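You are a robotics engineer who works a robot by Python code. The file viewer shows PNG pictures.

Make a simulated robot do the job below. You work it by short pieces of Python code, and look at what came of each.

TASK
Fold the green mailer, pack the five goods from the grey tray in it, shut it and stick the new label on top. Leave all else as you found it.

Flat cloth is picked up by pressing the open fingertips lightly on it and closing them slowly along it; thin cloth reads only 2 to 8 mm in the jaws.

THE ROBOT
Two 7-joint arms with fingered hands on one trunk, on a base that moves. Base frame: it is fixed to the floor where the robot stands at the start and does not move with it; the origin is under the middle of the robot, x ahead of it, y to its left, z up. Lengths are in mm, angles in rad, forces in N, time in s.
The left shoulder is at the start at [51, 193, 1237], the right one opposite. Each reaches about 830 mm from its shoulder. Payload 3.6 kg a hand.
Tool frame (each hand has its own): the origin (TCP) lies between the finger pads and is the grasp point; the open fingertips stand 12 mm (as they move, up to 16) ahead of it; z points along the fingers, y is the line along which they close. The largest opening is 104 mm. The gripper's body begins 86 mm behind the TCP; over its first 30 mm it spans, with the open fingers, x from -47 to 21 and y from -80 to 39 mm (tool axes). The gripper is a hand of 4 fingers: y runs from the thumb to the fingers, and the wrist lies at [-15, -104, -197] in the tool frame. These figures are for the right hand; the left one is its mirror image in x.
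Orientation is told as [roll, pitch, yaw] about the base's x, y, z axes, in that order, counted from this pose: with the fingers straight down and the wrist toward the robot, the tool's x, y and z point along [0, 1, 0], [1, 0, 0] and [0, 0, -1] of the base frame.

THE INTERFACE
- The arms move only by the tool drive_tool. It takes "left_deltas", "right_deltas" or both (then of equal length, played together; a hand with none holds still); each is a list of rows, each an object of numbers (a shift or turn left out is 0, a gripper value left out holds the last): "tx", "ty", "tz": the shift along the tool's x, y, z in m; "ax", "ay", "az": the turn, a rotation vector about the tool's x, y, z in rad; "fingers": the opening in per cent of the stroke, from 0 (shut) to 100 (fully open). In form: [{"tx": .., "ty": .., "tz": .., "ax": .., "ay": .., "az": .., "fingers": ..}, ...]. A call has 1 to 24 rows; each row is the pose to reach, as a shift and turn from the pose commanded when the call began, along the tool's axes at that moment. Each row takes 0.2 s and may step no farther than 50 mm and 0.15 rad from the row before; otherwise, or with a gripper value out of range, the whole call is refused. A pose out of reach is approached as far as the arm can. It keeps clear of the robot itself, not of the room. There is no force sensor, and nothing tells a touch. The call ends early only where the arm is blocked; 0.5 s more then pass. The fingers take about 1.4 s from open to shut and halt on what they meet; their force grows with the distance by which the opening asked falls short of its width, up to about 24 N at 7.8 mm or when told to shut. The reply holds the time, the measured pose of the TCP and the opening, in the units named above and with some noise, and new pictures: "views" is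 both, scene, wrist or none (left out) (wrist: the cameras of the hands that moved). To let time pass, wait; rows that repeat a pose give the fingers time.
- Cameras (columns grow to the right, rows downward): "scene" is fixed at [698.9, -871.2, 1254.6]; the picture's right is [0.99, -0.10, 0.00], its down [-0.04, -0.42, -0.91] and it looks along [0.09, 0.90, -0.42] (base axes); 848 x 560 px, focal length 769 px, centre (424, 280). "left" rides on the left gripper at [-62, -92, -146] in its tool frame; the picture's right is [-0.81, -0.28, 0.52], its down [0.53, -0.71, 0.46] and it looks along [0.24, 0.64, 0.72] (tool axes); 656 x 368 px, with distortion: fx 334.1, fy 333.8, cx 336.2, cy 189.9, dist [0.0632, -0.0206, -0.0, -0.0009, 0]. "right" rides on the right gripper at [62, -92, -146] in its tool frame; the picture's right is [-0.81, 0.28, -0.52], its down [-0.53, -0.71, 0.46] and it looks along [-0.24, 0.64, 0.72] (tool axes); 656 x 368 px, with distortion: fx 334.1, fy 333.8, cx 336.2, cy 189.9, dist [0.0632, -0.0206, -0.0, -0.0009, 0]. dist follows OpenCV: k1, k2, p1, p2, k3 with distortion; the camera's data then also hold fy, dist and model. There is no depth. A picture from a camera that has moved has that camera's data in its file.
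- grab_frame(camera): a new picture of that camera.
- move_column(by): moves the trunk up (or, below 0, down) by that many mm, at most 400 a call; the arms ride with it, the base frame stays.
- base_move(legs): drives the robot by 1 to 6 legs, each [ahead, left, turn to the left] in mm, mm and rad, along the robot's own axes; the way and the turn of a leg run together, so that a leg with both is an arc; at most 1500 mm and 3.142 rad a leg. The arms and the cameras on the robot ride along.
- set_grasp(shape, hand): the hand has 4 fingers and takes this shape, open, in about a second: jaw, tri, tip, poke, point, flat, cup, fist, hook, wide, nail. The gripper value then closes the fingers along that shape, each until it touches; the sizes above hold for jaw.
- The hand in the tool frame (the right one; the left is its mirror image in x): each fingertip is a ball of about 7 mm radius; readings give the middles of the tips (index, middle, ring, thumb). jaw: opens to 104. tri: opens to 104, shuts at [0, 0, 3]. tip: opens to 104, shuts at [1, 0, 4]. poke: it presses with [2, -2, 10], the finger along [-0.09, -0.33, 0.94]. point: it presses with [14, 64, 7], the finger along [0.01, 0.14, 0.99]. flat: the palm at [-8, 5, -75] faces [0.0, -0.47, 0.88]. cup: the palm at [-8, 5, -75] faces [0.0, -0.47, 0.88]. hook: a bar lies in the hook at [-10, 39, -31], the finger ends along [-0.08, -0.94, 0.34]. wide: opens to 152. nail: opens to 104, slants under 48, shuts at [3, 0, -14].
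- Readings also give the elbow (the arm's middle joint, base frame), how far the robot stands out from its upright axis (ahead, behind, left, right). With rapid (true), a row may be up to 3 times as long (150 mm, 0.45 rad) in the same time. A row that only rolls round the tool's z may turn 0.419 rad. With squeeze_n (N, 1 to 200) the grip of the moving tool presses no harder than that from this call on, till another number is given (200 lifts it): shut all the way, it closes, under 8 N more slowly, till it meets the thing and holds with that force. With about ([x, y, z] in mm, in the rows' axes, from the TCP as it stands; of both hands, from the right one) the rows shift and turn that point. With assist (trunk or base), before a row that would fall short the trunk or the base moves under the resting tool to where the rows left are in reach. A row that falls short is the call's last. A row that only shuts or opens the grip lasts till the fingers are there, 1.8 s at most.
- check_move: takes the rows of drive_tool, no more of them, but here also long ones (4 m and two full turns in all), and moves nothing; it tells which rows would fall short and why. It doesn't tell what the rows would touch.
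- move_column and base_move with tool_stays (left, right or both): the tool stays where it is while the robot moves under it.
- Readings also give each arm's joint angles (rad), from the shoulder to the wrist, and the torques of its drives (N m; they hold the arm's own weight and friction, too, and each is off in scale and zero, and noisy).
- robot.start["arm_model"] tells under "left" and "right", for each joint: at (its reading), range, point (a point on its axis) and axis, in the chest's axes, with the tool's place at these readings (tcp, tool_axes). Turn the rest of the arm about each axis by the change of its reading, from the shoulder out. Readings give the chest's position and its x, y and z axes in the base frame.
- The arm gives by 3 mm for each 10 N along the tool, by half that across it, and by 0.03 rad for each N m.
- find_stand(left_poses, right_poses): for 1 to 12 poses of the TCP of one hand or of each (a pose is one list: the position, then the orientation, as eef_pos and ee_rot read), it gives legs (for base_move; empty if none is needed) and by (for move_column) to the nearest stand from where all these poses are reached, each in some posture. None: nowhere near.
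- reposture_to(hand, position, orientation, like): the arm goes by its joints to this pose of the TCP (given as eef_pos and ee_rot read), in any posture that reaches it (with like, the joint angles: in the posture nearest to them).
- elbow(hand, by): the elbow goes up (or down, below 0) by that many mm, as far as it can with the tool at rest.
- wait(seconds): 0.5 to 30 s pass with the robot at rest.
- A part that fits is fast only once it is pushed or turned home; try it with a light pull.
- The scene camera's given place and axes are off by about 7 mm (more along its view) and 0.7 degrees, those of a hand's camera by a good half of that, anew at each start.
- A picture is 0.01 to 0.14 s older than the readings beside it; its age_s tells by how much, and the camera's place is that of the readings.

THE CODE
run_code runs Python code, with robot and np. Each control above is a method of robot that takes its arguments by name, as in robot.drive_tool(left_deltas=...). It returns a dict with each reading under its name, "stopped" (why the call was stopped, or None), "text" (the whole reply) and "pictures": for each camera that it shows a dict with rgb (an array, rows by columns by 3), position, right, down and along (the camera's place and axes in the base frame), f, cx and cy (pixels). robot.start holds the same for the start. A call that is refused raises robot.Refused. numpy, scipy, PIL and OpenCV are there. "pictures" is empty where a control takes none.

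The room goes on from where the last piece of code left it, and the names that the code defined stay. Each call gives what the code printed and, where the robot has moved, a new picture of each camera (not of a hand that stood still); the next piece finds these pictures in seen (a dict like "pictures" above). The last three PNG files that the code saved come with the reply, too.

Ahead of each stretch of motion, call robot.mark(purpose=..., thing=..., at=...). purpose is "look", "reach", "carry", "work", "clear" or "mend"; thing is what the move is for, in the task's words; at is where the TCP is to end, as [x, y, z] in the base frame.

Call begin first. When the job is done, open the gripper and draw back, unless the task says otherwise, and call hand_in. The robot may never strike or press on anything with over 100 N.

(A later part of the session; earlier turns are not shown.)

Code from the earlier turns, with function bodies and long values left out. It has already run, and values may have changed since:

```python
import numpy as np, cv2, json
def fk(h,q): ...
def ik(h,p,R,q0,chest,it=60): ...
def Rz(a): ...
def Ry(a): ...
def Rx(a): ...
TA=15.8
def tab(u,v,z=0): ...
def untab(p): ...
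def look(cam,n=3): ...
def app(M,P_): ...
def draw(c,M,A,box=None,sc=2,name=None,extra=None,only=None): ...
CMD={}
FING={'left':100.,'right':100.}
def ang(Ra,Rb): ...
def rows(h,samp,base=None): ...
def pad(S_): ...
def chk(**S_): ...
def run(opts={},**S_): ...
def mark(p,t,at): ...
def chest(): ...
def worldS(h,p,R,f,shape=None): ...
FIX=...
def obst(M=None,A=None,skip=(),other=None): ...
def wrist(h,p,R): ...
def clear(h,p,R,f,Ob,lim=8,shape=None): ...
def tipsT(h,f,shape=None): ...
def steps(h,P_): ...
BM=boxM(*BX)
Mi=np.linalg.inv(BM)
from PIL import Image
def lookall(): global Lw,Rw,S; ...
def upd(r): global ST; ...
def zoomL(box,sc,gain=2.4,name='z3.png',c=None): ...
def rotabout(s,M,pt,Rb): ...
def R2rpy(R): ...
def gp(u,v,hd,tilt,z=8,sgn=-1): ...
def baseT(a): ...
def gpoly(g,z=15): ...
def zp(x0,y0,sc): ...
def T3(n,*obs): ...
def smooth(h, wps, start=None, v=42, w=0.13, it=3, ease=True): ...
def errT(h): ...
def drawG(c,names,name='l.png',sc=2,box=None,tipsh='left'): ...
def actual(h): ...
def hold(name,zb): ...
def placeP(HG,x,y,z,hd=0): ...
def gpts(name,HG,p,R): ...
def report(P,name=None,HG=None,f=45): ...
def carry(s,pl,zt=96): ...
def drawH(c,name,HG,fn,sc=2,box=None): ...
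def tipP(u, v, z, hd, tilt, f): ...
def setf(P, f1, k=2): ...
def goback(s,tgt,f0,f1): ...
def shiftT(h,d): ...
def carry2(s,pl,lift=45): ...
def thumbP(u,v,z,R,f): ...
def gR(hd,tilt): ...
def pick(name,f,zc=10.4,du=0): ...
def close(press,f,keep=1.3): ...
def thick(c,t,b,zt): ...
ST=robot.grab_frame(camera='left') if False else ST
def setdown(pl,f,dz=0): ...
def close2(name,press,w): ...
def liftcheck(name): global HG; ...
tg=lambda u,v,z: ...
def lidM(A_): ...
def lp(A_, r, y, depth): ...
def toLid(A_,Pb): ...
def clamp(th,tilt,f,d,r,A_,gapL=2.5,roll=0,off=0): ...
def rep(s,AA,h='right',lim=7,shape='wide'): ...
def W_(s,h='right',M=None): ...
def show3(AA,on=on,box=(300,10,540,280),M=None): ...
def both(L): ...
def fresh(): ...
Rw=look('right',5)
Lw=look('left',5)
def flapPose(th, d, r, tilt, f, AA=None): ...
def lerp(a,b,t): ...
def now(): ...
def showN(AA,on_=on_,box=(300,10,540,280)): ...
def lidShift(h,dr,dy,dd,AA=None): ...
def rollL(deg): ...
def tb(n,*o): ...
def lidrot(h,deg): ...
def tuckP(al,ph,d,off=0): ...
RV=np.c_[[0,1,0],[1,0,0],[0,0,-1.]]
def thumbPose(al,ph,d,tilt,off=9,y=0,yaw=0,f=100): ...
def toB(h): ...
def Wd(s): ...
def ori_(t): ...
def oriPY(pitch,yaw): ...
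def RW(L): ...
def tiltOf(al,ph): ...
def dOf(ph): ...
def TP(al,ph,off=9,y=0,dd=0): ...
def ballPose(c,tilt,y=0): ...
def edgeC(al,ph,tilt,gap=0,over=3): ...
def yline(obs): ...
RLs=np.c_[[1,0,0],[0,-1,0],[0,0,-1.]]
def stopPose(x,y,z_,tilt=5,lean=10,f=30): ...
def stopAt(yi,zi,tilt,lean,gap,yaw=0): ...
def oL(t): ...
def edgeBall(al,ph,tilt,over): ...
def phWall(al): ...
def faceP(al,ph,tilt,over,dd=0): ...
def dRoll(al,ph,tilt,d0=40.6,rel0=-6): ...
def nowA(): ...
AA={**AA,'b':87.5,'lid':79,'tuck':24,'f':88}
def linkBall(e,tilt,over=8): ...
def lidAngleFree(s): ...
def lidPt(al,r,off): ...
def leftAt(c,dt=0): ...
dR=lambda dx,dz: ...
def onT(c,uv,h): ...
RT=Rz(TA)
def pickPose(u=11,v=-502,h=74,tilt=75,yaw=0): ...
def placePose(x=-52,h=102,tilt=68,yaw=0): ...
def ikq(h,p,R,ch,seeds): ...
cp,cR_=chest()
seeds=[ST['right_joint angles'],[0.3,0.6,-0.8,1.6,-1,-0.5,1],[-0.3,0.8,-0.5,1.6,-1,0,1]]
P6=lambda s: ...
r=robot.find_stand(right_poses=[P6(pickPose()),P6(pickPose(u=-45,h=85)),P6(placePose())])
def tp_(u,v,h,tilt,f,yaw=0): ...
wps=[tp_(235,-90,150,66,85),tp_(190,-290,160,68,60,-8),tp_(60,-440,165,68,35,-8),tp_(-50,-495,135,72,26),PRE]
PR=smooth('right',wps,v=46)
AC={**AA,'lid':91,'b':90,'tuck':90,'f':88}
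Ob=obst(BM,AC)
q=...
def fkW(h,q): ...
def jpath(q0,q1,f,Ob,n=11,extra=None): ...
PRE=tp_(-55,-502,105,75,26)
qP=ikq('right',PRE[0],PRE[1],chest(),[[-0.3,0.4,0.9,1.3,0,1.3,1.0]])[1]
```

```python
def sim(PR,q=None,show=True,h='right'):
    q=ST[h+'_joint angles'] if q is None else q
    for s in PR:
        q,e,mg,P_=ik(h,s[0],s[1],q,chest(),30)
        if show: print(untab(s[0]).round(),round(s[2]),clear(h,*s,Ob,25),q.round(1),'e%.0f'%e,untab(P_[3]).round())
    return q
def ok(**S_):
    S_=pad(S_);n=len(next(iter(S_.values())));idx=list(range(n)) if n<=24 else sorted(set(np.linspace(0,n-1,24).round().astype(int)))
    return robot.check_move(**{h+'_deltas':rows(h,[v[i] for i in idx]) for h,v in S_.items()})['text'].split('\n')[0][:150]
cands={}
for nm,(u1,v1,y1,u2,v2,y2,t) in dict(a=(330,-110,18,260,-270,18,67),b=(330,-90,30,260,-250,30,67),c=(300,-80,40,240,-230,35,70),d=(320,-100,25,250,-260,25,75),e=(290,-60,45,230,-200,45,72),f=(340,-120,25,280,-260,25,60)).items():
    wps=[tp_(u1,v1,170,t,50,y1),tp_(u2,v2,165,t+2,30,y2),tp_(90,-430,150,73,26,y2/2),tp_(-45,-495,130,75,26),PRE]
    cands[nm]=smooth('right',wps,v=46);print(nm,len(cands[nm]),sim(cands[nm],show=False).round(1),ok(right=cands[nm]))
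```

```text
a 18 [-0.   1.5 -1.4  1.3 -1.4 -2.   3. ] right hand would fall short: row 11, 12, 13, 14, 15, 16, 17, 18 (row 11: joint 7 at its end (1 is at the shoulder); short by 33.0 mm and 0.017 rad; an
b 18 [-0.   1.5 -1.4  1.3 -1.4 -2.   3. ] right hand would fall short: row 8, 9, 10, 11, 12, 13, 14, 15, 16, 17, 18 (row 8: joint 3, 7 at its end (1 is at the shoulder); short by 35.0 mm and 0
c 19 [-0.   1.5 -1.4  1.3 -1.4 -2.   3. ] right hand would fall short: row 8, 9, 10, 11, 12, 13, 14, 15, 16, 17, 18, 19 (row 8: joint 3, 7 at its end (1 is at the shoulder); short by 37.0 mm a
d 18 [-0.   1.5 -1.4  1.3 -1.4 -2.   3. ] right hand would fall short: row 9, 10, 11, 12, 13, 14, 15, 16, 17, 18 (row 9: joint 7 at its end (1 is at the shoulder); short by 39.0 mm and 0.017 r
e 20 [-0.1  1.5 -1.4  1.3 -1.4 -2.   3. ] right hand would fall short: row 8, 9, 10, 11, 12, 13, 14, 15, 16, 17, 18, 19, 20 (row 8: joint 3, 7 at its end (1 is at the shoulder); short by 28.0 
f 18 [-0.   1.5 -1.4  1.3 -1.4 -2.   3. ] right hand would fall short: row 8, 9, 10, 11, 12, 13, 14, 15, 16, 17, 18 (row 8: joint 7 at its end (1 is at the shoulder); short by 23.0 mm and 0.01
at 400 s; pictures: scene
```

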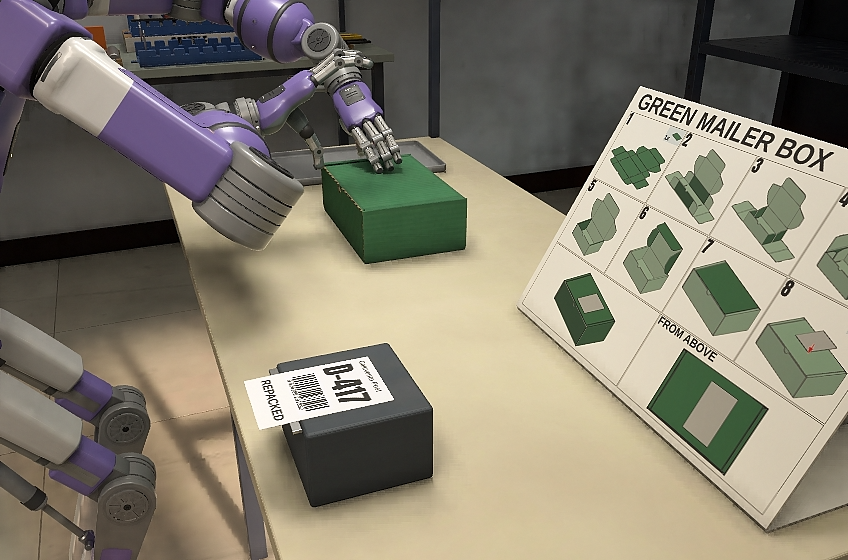

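```python
PK=tp_(11,-502,74,75,26)
for sd in ([-0.2,0.5,0.9,1.3,2.7,-1.2,-2.0],[-0.3,0.8,0.2,1.3,-2.7,-1.3,2.9],[0,0.2,1.5,1.3,2.3,-1.2,-1.6],[0.3,0.3,1.8,1.3,2.0,-1.4,-1.2]):
    q,e,mg,P_=ik('right',PK[0],PK[1],sd,chest(),80);print(q.round(2),round(e,1),untab(P_[3]).round())
for nm,wps in dict(
  g=[tp_(330,-90,200,30,50,0),tp_(260,-290,190,10,30,30),tp_(90,-430,150,35,26,30),tp_(-45,-495,130,65,26,10),PRE],
  h=[tp_(300,-90,200,20,50,0),tp_(200,-290,170,0,30,50),tp_(60,-400,140,30,26,50),tp_(-45,-490,130,65,26,15),PRE],
  i=[tp_(330,-110,180,40,50,0),tp_(260,-290,150,25,30,10),tp_(90,-430,130,35,26,10),tp_(-45,-495,120,60,26,0),PRE],
  ).items():
    cands[nm]=smooth('right',wps,v=46);print(nm,len(cands[nm]),sim(cands[nm],show=False).round(1),ok(right=cands[nm]))
```

```text
[ 0.35  0.24  1.52  1.31  2.13 -1.54 -1.61] 0.0 [-213. -230.   60.]
[-0.62  1.42 -0.4   1.32 -1.64 -1.94  3.  ] 13.2 [-206. -433.  303.]
[ 0.35  0.24  1.52  1.31  2.13 -1.54 -1.61] 0.0 [-213. -230.   60.]
[ 0.35  0.24  1.53  1.31  2.13 -1.54 -1.61] 0.0 [-212. -230.   60.]
g 21 [ 2.8  2.6 -2.   1.4  2.9 -1.3 -2. ] right hand would fall short: row 18, 19, 20, 21 (row 18: joint 2, 5 at its end (1 is at the shoulder); short by 27.0 mm and 0.122 rad; another posture
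h 26 [ 2.8  2.6 -2.   1.4  2.9 -1.3 -2. ] right hand would fall short: row 20, 21, 22, 23, 24 (row 20: joint 2, 5 at its end (1 is at the shoulder); short by 3.0 mm and 0.017 rad; another post
i 19 [ 2.4  2.5 -2.5  1.4  0.5  1.4  0.7] every row is in reach
at 400 s; pictures: scene
```

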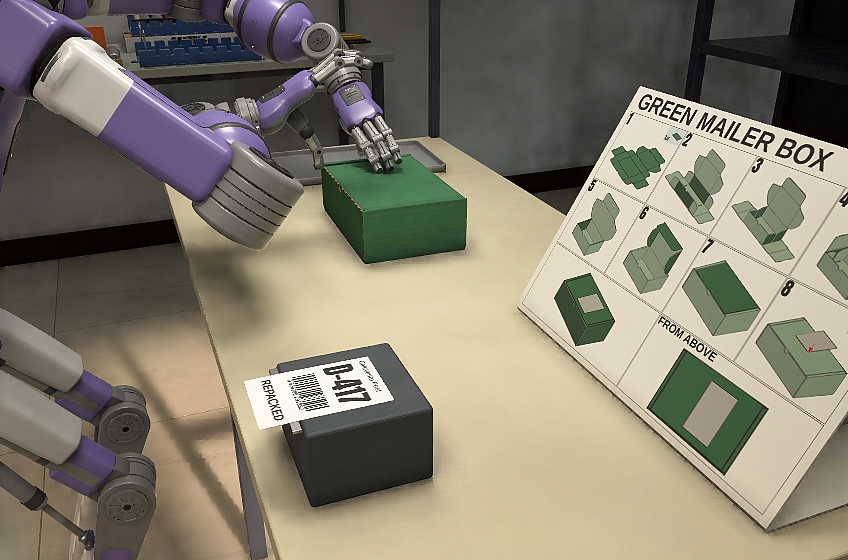

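```python
PLC=(*placePose(),0)
qK=ik('right',PK[0],PK[1],[-0.3,0.4,0.9,1.3,0,1.3,1.0],chest(),80)[0]
back=smooth('right',[tp_(0,-490,150,72,0),tp_(130,-330,190,66,0),tp_(235,-90,175,66,0),tp_(255,15,150,68,0),PLC],start=(PK[0],PK[1],0),v=46)
q=sim(back,qK)
def jscore(q0,q1):
    zs=[];dev=0;p0=fkW('right',q0)[0];p1=fkW('right',q1)[0];L_=0;pp=p0;mc=1e9
    for t in np.linspace(0,1,11):
        p,R,P_=fkW('right',np.array(q0)*(1-t)+np.array(q1)*t);L_+=np.linalg.norm(p-pp);pp=p;zs.append(untab(p)[2])
        Q,r_,lab=worldS('right',p,R,26);mc=min(mc,min((Ob[k](Q)-r_).min() for k in ('table','printer','label','board','lid','oR','f')))
    return round(min(zs)),round(L_),round(mc)
for S1 in (tp_(255,-60,200,66,26),tp_(240,-150,200,66,26),tp_(260,-100,240,70,26)):
    q0=sim(smooth('right',[S1]),show=False)
    for E1 in (tp_(-40,-490,190,75,26),tp_(20,-460,240,75,26),tp_(100,-400,230,75,26),tp_(-40,-490,260,80,26),tp_(160,-330,220,80,26,15)):
        q1=ik('right',E1[0],E1[1],[-0.3,0.5,0.6,1.9,0,1.0,1.0],chest(),80)[0];print(untab(S1[0]).round(),q0.round(1),untab(E1[0]).round(),q1.round(1),jscore(q0,q1))
```

```text
[   7. -498.   98.] 0 W511 label:th_8 6 [-0.3  0.4  0.9  1.4 -0.1  1.1  1.1] e0 [-348. -276.  146.]
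[  12. -481.  138.] 0 W468  [-0.4  0.4  1.   1.7 -0.2  1.   1.1] e0 [-370. -263.  159.]
[  35. -448.  158.] 0 W421  [-0.4  0.3  1.   1.9 -0.2  0.8  1.2] e0 [-379. -250.  159.]
[  62. -414.  169.] 0 W380  [-0.4  0.3  1.   2.  -0.3  0.7  1.2] e0 [-380. -242.  156.]
[  89. -378.  177.] 0 W342  [-0.4  0.3  0.9  2.2 -0.3  0.5  1.2] e0 [-378. -240.  153.]
[ 114. -341.  181.] 0 W307  [-0.4  0.3  0.8  2.3 -0.4  0.4  1.2] e0 [-374. -242.  149.]
[ 137. -302.  184.] 0 W276  [-0.3  0.3  0.7  2.4 -0.5  0.2  1.2] e0 [-365. -246.  142.]
[ 158. -262.  185.] 0 W251  [-0.3  0.4  0.5  2.5 -0.5  0.   1.1] e0 [-350. -249.  131.]
[ 178. -221.  183.] 0 W234  [-0.2  0.4  0.4  2.5 -0.6 -0.1  1.1] e0 [-329. -247.  114.]
[ 195. -180.  180.] 0 W227  [-0.1  0.3  0.2  2.5 -0.6 -0.2  1. ] e0 [-305. -237.   94.]
[ 212. -138.  177.] 0 W228  [ 0.   0.3 -0.   2.5 -0.7 -0.3  0.9] e0 [-279. -218.   75.]
[228. -96. 173.] 0 W239  [ 0.1  0.2 -0.2  2.4 -0.9 -0.4  0.9] e0 [-255. -191.   59.]
[241. -54. 166.] 0 W260  [ 0.2  0.1 -0.3  2.4 -1.  -0.4  1. ] e0 [-237. -162.   49.]
[250. -11. 154.] 0 W289  [ 0.3  0.1 -0.4  2.3 -1.3 -0.4  1.1] e0 [-221. -144.   44.]
[260.  17. 123.] 0 W333 f:th_6 23 [ 0.3  0.1 -0.6  2.1 -1.6 -0.6  1.4] e0 [-196. -153.   41.]
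[264.  18. 103.] 0 W353 table:wr3 12, f:th_6 3, lid:th_6 7, tuck:th_6 7 [ 0.4  0.2 -0.7  2.  -1.6 -0.7  1.5] e0 [-175. -177.   43.]
[255. -60. 200.] [ 0.6  0.7 -0.7  2.4 -1.  -1.   1.3] [ -40. -490.  190.] [-0.4  0.3  1.2  1.7 -0.2  1.1  1.3] (98, 645, 19)
[255. -60. 200.] [ 0.6  0.7 -0.7  2.4 -1.  -1.   1.3] [  20. -460.  240.] [-0.4  0.3  1.2  1.9 -0.2  0.8  1.3] (146, 554, 63)
[255. -60. 200.] [ 0.6  0.7 -0.7  2.4 -1.  -1.   1.3] [ 100. -400.  230.] [-0.4  0.4  1.   2.1 -0.1  0.5  1.1] (156, 429, 59)
[255. -60. 200.] [ 0.6  0.7 -0.7  2.4 -1.  -1.   1.3] [ -40. -490.  260.] [-0.4  0.3  1.3  1.8 -0.1  1.   1.4] (140, 646, 44)
[255. -60. 200.] [ 0.6  0.7 -0.7  2.4 -1.  -1.   1.3] [ 160. -330.  220.] [-0.2  0.5  0.7  2.1 -0.   0.6  1. ] (151, 341, 48)
[ 240. -150.  200.] [ 0.4  1.1 -0.5  2.5 -1.  -1.   1.7] [ -40. -490.  190.] [-0.4  0.3  1.2  1.7 -0.2  1.1  1.3] (128, 550, 31)
[ 240. -150.  200.] [ 0.4  1.1 -0.5  2.5 -1.  -1.   1.7] [  20. -460.  240.] [-0.4  0.3  1.2  1.9 -0.2  0.8  1.3] (171, 456, 76)
[ 240. -150.  200.] [ 0.4  1.1 -0.5  2.5 -1.  -1.   1.7] [ 100. -400.  230.] [-0.4  0.4  1.   2.1 -0.1  0.5  1.1] (172, 337, 88)
[ 240. -150.  200.] [ 0.4  1.1 -0.5  2.5 -1.  -1.   1.7] [ -40. -490.  260.] [-0.4  0.3  1.3  1.8 -0.1  1.   1.4] (170, 546, 60)
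[ 240. -150.  200.] [ 0.4  1.1 -0.5  2.5 -1.  -1.   1.7] [ 160. -330.  220.] [-0.2  0.5  0.7  2.1 -0.   0.6  1. ] (160, 263, 63)
[ 260. -100.  240.] [ 0.6  0.8 -0.6  2.5 -0.9 -1.   1.4] [ -40. -490.  190.] [-0.4  0.3  1.2  1.7 -0.2  1.1  1.3] (131, 609, 30)
[ 260. -100.  240.] [ 0.6  0.8 -0.6  2.5 -0.9 -1.   1.4] [  20. -460.  240.] [-0.4  0.3  1.2  1.9 -0.2  0.8  1.3] (180, 510, 72)
[ 260. -100.  240.] [ 0.6  0.8 -0.6  2.5 -0.9 -1.   1.4] [ 100. -400.  230.] [-0.4  0.4  1.   2.1 -0.1  0.5  1.1] (187, 388, 97)
[ 260. -100.  240.] [ 0.6  0.8 -0.6  2.5 -0.9 -1.   1.4] [ -40. -490.  260.] [-0.4  0.3  1.3  1.8 -0.1  1.   1.4] (178, 600, 54)
[ 260. -100.  240.] [ 0.6  0.8 -0.6  2.5 -0.9 -1.   1.4] [ 160. -330.  220.] [-0.2  0.5  0.7  2.1 -0.   0.6  1. ] (182, 305, 64)
at 400 s; pictures: none, as the robot has not moved
```

```python
S1=tp_(240,-150,205,66,26)
PR=smooth('right',[tp_(255,-40,190,64,80),S1],v=46)
pC,RC=CMD['left'];bL=app(Mi,pC+RC@tipsT('left',100,'wide')[0])[0];print(bL.round(1))
def leftIdx(c,tilt,lean=3):
    R=BM[:3,:3]@Rx(-lean)@Ry(-tilt)@RLs;return (app(BM,c)[0]-R@tipsT('left',100,'wide')[0],R,100)
HOV=leftIdx((40,20,145),12)
PL=[(pC+[0,0,10],RC,100),(pC+[0,0,26],RC,100)];PL+=smooth('left',[HOV],start=PL[-1],v=25)
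S_=pad(dict(left=PL,right=PR))
for a,b in zip(S_['left'],S_['right']): print(clear('left',*a,obst(BM,AC,other=worldS('right',*b)),30),'|',clear('right',*b,Ob,25))
print(ok(left=PL,right=PR),steps('left',PL),steps('right',PR))
mark('reach','new label',S1[0])
run({},left=PL,right=PR)
lookall();S=look('scene',6);zoomL((290,110,490,280),5,1.8,'s.png',S);zoomL((0,0,656,368),2,1.5,'l.png',Lw)
```

```text
[-5.3 39.3 78.2]
W443 lid:f0_9 3 | W282 
W441 lid:f0_9 19 | W256 
W451 lid:f0_9 27 | W237 
W471  | W227 
W493  | W221 
W503  | W220 
W503  | W220 
every row is in reach (np.float64(20.5), np.float64(0.05)) (np.float64(39.4), np.float64(0.027))
left err [ 0.1 -0.8 -2.2] ang 0.015 gap 151.5 q [ 2.15  0.55 -1.81  1.29  2.25 -0.86 -1.21] elb [116. 400. 364.]
right err [-1.4 -0.5  3.2] ang 0.006 gap 62.1 q [ 1.35  1.32 -1.56  2.5  -1.   -1.35  1.89] elb [ -88. -420.  284.]
at 403 s; pictures: scene, right, left, s.png, l.png
```

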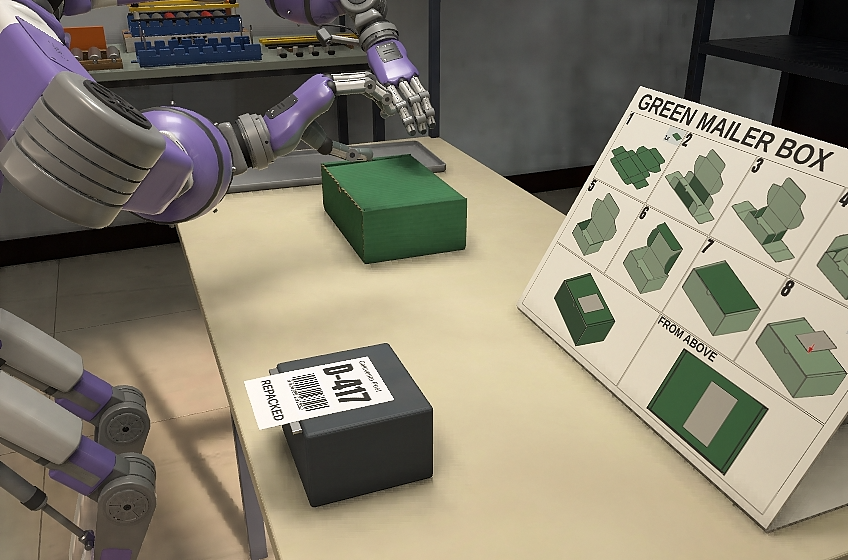

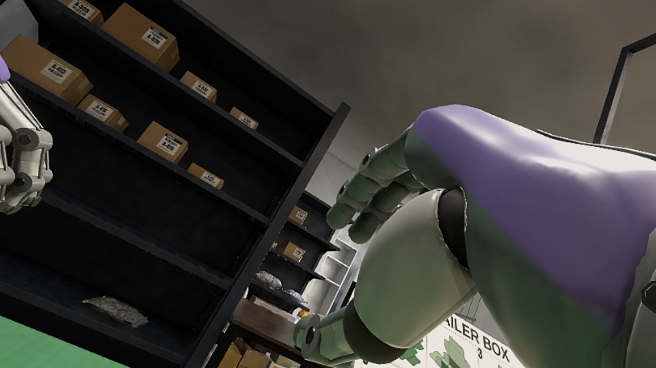

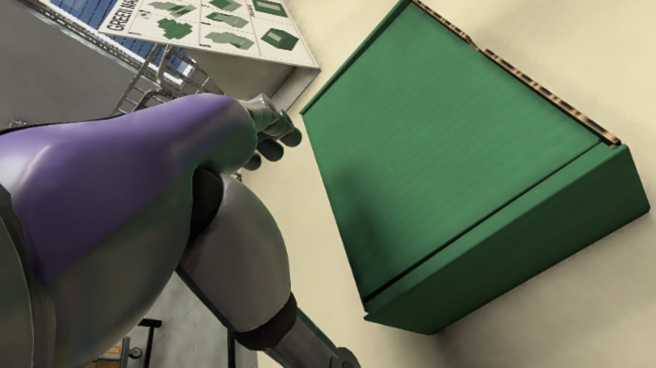

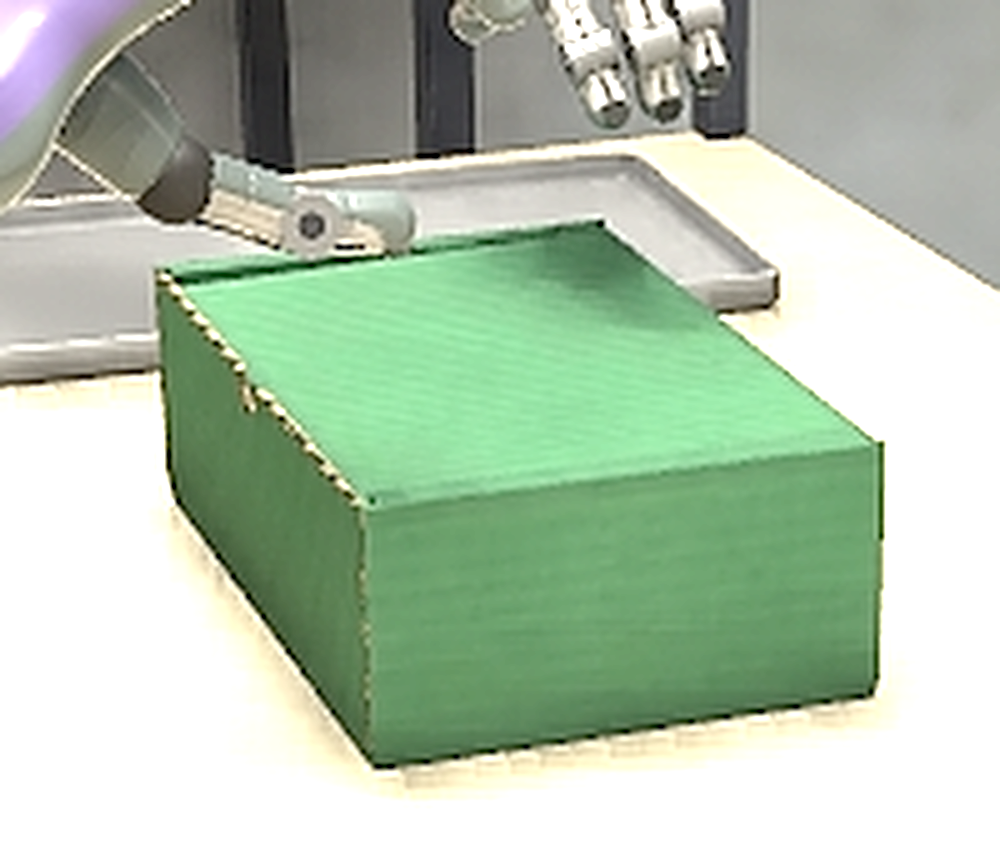

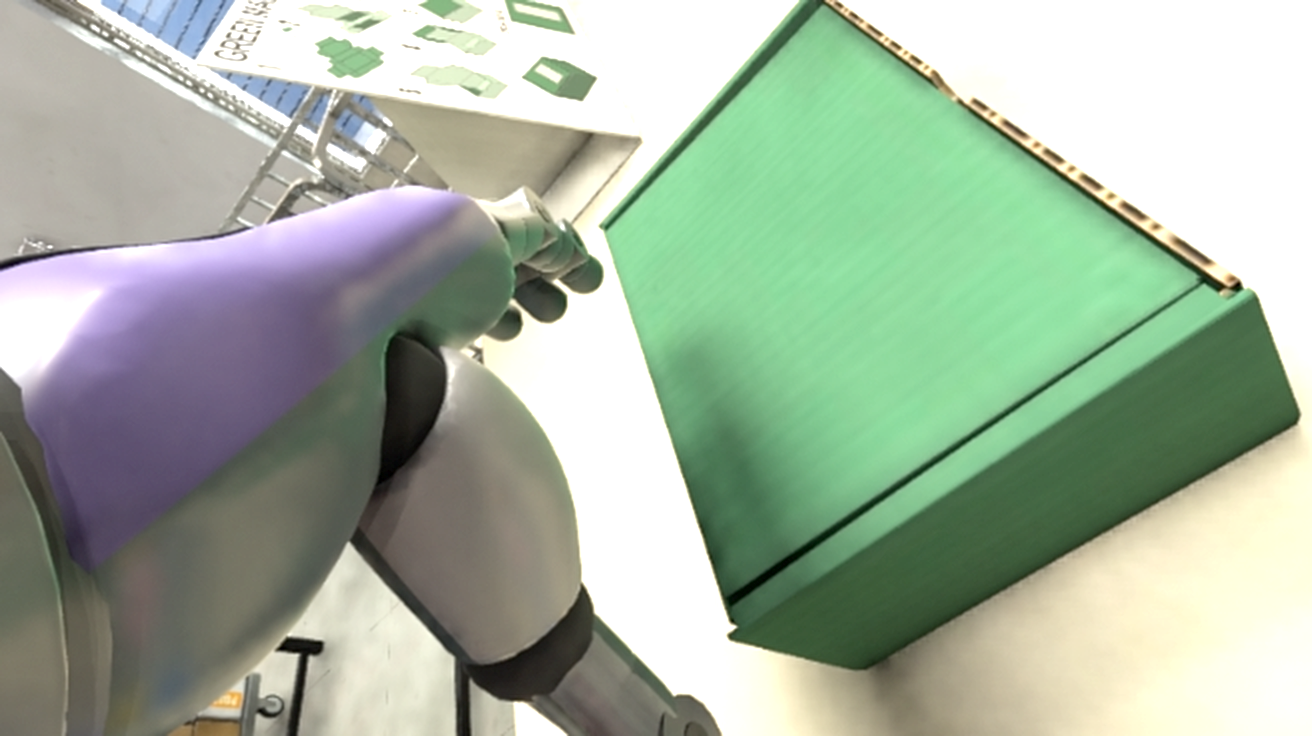

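```python
E1=tp_(-35,-490,190,75,26)
q1=ik('right',E1[0],E1[1],[-0.3,0.5,0.6,1.9,0,1.0,1.0],chest(),80)[0];print(q1.round(2))
jpath(ST['right_joint angles'],q1,26,Ob)
```

```text
[-0.4   0.32  1.2   1.69 -0.16  1.07  1.3 ]
0.0 [ 238. -151.  207.] z-axis [ 0.92 -0.   -0.4 ] y [ 0.4 -0.   0.9] W218  arm 163 [ -86. -421.  281.] 
0.1 [ 265. -109.  195.] z-axis [ 0.88  0.12 -0.45] y [0.4 0.1 0.9] W235  arm 139 [ -77. -409.  251.] 
0.2 [286. -81. 188.] z-axis [ 0.84  0.23 -0.48] y [0.5 0.1 0.9] W254  arm 117 [ -78. -396.  219.] 
0.3 [303. -73. 185.] z-axis [ 0.81  0.33 -0.49] y [0.5 0.1 0.9] W275  arm 106 [ -90. -382.  187.] 
0.4 [315. -90. 183.] z-axis [ 0.78  0.4  -0.48] y [0.5 0.1 0.9] W298  arm 108 [-112. -366.  158.] 
0.5 [ 317. -133.  177.] z-axis [ 0.78  0.44 -0.44] y [ 0.5 -0.   0.9] W324  arm 90 [-145. -350.  135.] 
0.6 [ 301. -198.  166.] z-axis [ 0.8   0.44 -0.4 ] y [ 0.5 -0.1  0.9] W352  arm 76 [-186. -334.  119.] 
0.7 [ 261. -279.  153.] z-axis [ 0.85  0.4  -0.35] y [ 0.4 -0.1  0.9] W381  arm 83 [-234. -316.  113.] 
0.8 [ 189. -365.  146.] z-axis [ 0.9   0.3  -0.31] y [ 0.4 -0.2  0.9] W410 printer:wr2 17, label:wr2 21 arm 127 [-285. -296.  119.] 
0.9 [  87. -440.  155.] z-axis [ 0.95  0.16 -0.28] y [ 0.3 -0.1  0.9] W438  arm 199 [-337. -274.  137.] 
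1.0 [ -35. -490.  190.] z-axis [ 0.97 -0.   -0.26] y [ 0.3 -0.   1. ] W466  arm 291 [-386. -250.  168.]
at 403 s; pictures: none, as the robot has not moved
```

```python
res=[];q0=ST['right_joint angles']
for u,v,h,t in [(u,v,h,t) for u,v in ((-45,-495),(-10,-480),(40,-440),(100,-400)) for h in (190,220,250) for t in (60,68,75)]:
    E=tp_(u,v,h,t,26);q1=ik('right',E[0],E[1],[-0.3,0.5,0.6,1.9,0,1.0,1.0],chest(),60)[0]
    zmin,L_,mc=jscore(q0,q1);tot=L_+np.linalg.norm(E[0]-PRE[0]);res.append((round(tot),mc,zmin,(u,v,h,t),q1.round(2).tolist()))
for r in sorted(res):
    if r[1]>=35: print(r)
```

```text
(674, 60, 157, (100, -400, 190, 60), [-0.56, 0.5, 0.99, 2.18, -0.17, 0.35, 1.23])
(678, 73, 176, (100, -400, 220, 60), [-0.62, 0.53, 1.08, 2.23, -0.17, 0.31, 1.31])
(687, 82, 192, (100, -400, 250, 60), [-0.68, 0.55, 1.18, 2.27, -0.16, 0.27, 1.39])
(699, 67, 165, (100, -400, 190, 68), [-0.43, 0.43, 0.92, 2.12, -0.11, 0.47, 1.09])
(703, 79, 186, (100, -400, 220, 68), [-0.47, 0.46, 1.0, 2.18, -0.1, 0.42, 1.16])
(710, 71, 153, (40, -440, 190, 60), [-0.57, 0.39, 1.13, 2.04, -0.3, 0.62, 1.41])
(711, 84, 196, (100, -400, 250, 68), [-0.52, 0.49, 1.08, 2.23, -0.09, 0.36, 1.22])
(720, 69, 171, (100, -400, 190, 75), [-0.34, 0.38, 0.88, 2.05, -0.05, 0.59, 0.98])
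(725, 67, 155, (40, -440, 190, 68), [-0.48, 0.36, 1.07, 1.98, -0.18, 0.71, 1.24])
(725, 79, 189, (100, -400, 220, 75), [-0.37, 0.4, 0.94, 2.12, -0.04, 0.52, 1.04])
(725, 88, 177, (40, -440, 220, 60), [-0.6, 0.4, 1.21, 2.09, -0.32, 0.59, 1.51])
(734, 84, 195, (100, -400, 250, 75), [-0.4, 0.43, 1.01, 2.18, -0.03, 0.46, 1.1])
(738, 53, 158, (40, -440, 190, 75), [-0.41, 0.34, 1.02, 1.92, -0.09, 0.8, 1.12])
(740, 80, 179, (40, -440, 220, 68), [-0.51, 0.37, 1.14, 2.04, -0.19, 0.66, 1.32])
(744, 91, 200, (40, -440, 250, 60), [-0.64, 0.42, 1.29, 2.13, -0.34, 0.56, 1.61])
(752, 70, 182, (40, -440, 220, 75), [-0.43, 0.35, 1.09, 1.99, -0.09, 0.74, 1.19])
(753, 47, 144, (-10, -480, 190, 60), [-0.54, 0.36, 1.24, 1.86, -0.35, 0.85, 1.49])
(757, 88, 202, (40, -440, 250, 68), [-0.54, 0.39, 1.22, 2.09, -0.2, 0.62, 1.41])
(770, 81, 198, (40, -440, 250, 75), [-0.46, 0.36, 1.16, 2.05, -0.09, 0.68, 1.26])
(776, 62, 169, (-10, -480, 220, 60), [-0.56, 0.37, 1.32, 1.91, -0.37, 0.82, 1.59])
(784, 50, 167, (-10, -480, 220, 68), [-0.5, 0.35, 1.26, 1.86, -0.23, 0.87, 1.42])
(791, 39, 168, (-10, -480, 220, 75), [-0.44, 0.34, 1.2, 1.81, -0.12, 0.93, 1.3])
(803, 75, 193, (-10, -480, 250, 60), [-0.59, 0.38, 1.4, 1.94, -0.39, 0.8, 1.68])
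(810, 67, 191, (-10, -480, 250, 68), [-0.52, 0.36, 1.33, 1.91, -0.24, 0.84, 1.51])
(817, 56, 192, (-10, -480, 250, 75), [-0.47, 0.35, 1.27, 1.87, -0.13, 0.88, 1.37])
(818, 48, 162, (-45, -495, 220, 60), [-0.56, 0.35, 1.38, 1.81, -0.38, 0.96, 1.61])
(824, 35, 159, (-45, -495, 220, 68), [-0.51, 0.33, 1.32, 1.77, -0.24, 1.0, 1.46])
(848, 62, 186, (-45, -495, 250, 60), [-0.58, 0.36, 1.46, 1.85, -0.4, 0.94, 1.7])
(853, 52, 184, (-45, -495, 250, 68), [-0.52, 0.34, 1.39, 1.81, -0.25, 0.96, 1.55])
(857, 42, 184, (-45, -495, 250, 75), [-0.48, 0.34, 1.34, 1.78, -0.14, 1.0, 1.42])
at 403 s; pictures: none, as the robot has not moved
```

```python
E1=tp_(40,-440,190,68,26);q1=[-0.48,0.36,1.07,1.98,-0.18,0.71,1.24]
mark('reach','new label',PRE[0])
r=upd(robot.reposture_to(hand='right',position=[float(a) for a in E1[0]],orientation=[float(a) for a in R2rpy(E1[1])],like=q1))
print(r['stopped'],untab(r['right_eef_pos']).round(1),np.round(r['right_joint angles'],2),untab(r['right_elbow']).round(),r['right_finger_gap'])
CMD['right']=(E1[0],E1[1]);FING['right']=26
PRE=tp_(-42,-502,88,75,26)
if not r['stopped'] and r['right_joint angles'][5]>0.2:
    PR=smooth('right',[tp_(-50,-492,140,73,26),PRE],v=44)
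    for s in PR: print(untab(s[0]).round(),clear('right',*s,Ob,30))
    t_=ok(right=PR+[PK]);print(t_)
    if t_.startswith('every'): run({},right=PR)
lookall();Image.fromarray(S['rgb']).save('s.png');zoomL((0,0,656,368),2,1.3,'r.png',Rw)
```

```text
None [  38.8 -441.6  188.9] [-0.48  0.36  1.08  1.98 -0.17  0.71  1.24] [-394. -261.  184.] 39.3
[  23. -450.  180.] W410 
[  -8. -468.  163.] W445 
[ -37. -486.  141.] W483 
[ -45. -499.  106.] W520 
[ -42. -502.   88.] W534 
every row is in reach
right err [ 0.4  0.6 -0.1] ang 0.003 gap 39.3 q [-0.29  0.39  1.01  1.32 -0.13  1.3   1.09] elb [-353. -265.  148.]
at 409 s; pictures: scene, right, s.png, r.png
```

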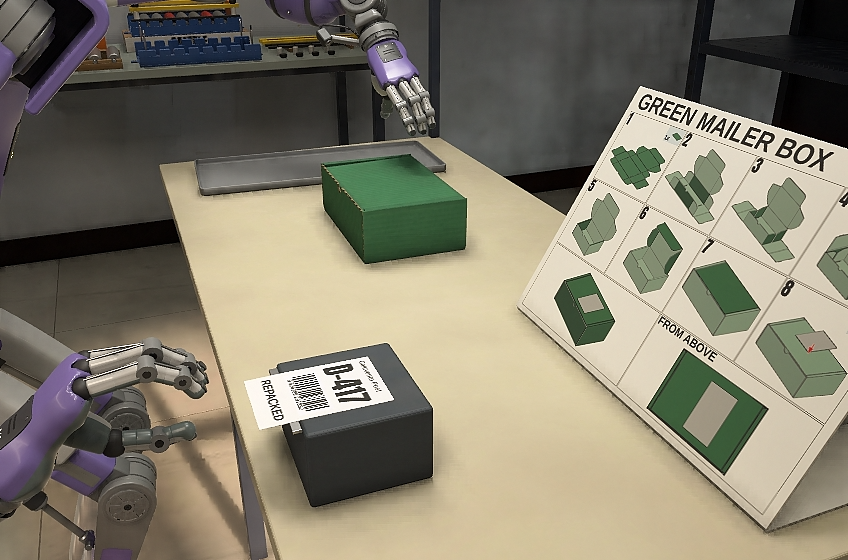

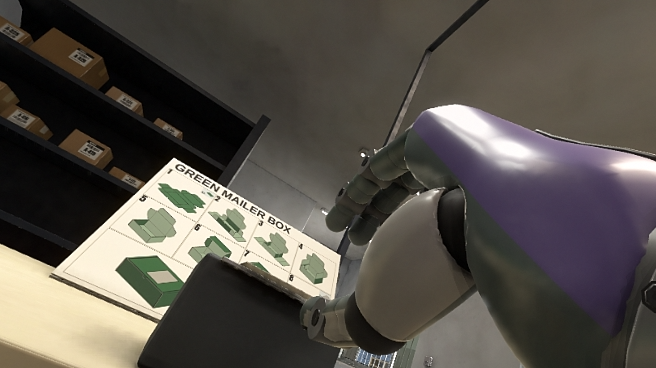

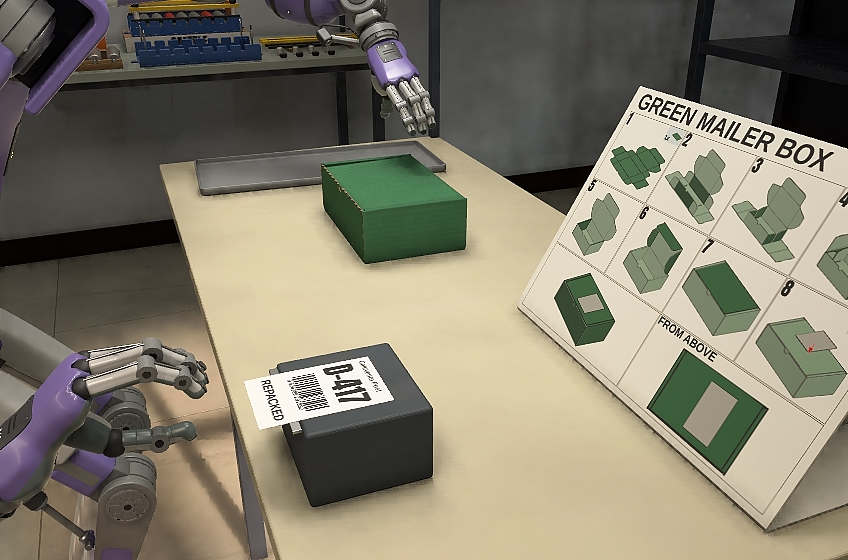

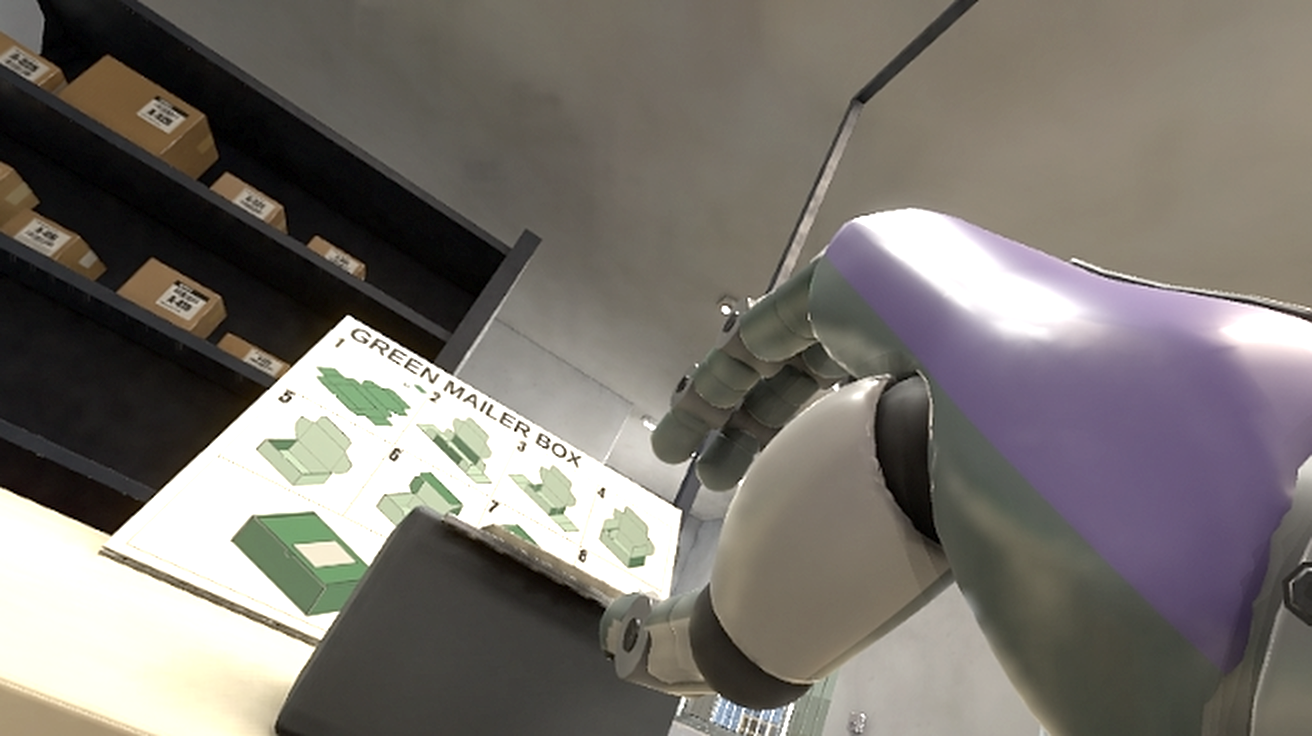

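```python
Rw=look('right',8);S=look('scene',8)
zoomL((190,235,370,345),7,2.0,'r.png',Rw)
tp=nowA();print(untab(tp['right'][0]).round(1),untab(tp['right'][1]).round(1),untab(tp['right'][3]).round(1))
draw(S,None,None,(130,320,340,470),6,'s.png',extra=tp['right'])
```

```text
[ -30.9 -495.7  113.3] [ -30.5 -512.5  113.2] [ -46.1 -501.7   61.2]
at 409 s; pictures: scene, r.png, s.png
```

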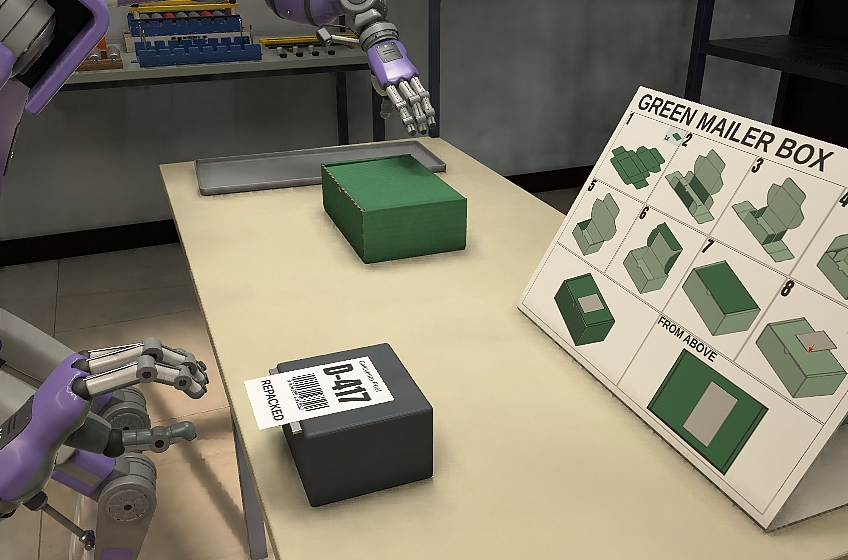

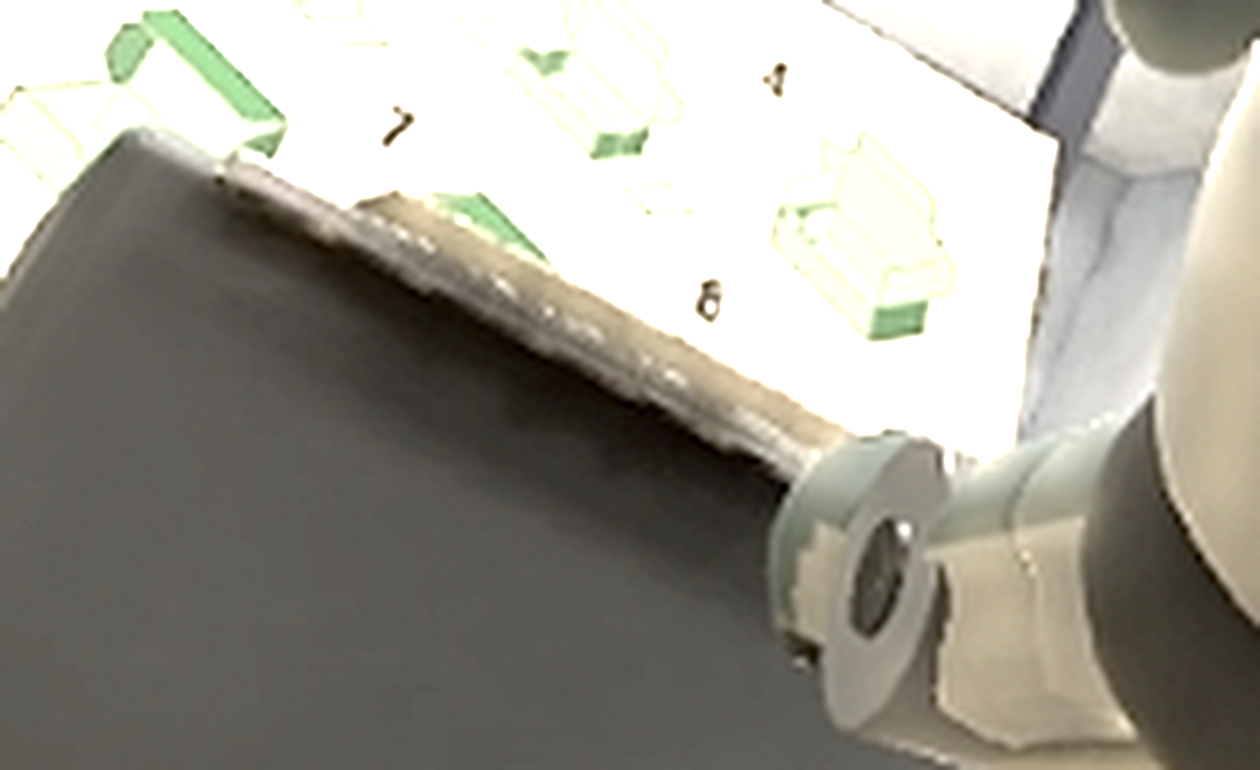

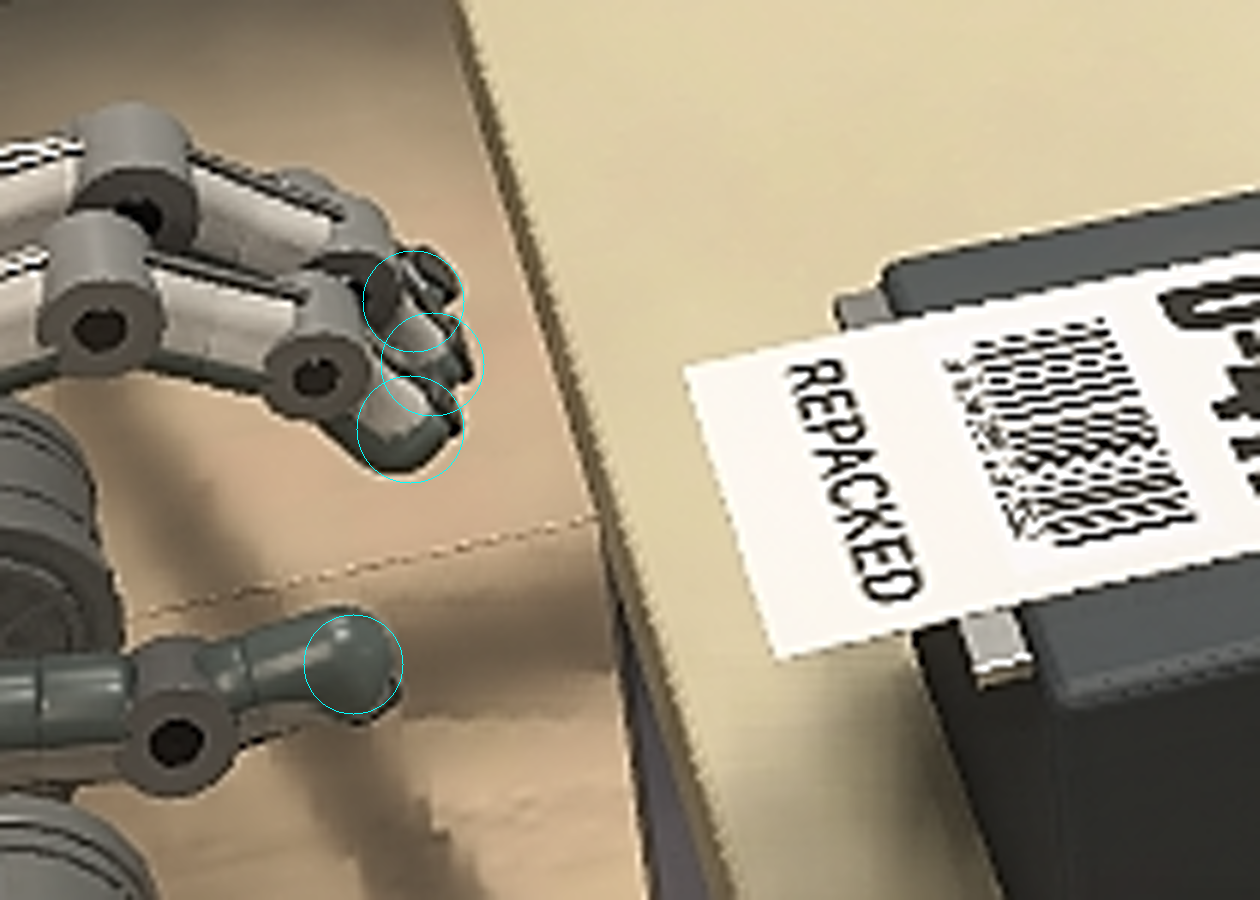

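```python
lookall()
zoomL((0,0,656,368),2,1.3,'z1.png',Rw)
zoomL((0,0,848,560),1.6,1.0,'z2.png',S)
zoomL((0,0,656,368),2,1.6,'z3.png',Lw)
print({h:np.array([untab(x) for x in v]).round(1) for h,v in nowA().items()})
```

```text
{'left': array([[355.5,  34. , 145.1],
       [372.7,  32.2, 147. ],
       [387. ,  31.3, 153.9],
       [369.9, 198.4, 135.1]]), 'right': array([[ -30.9, -495.7,  113.3],
       [ -30.5, -512.5,  113.2],
       [ -35.2, -528.8,  114.2],
       [ -46.1, -501.7,   61.2]])}
at 409 s; pictures: scene, z1.png, z2.png, z3.png
```

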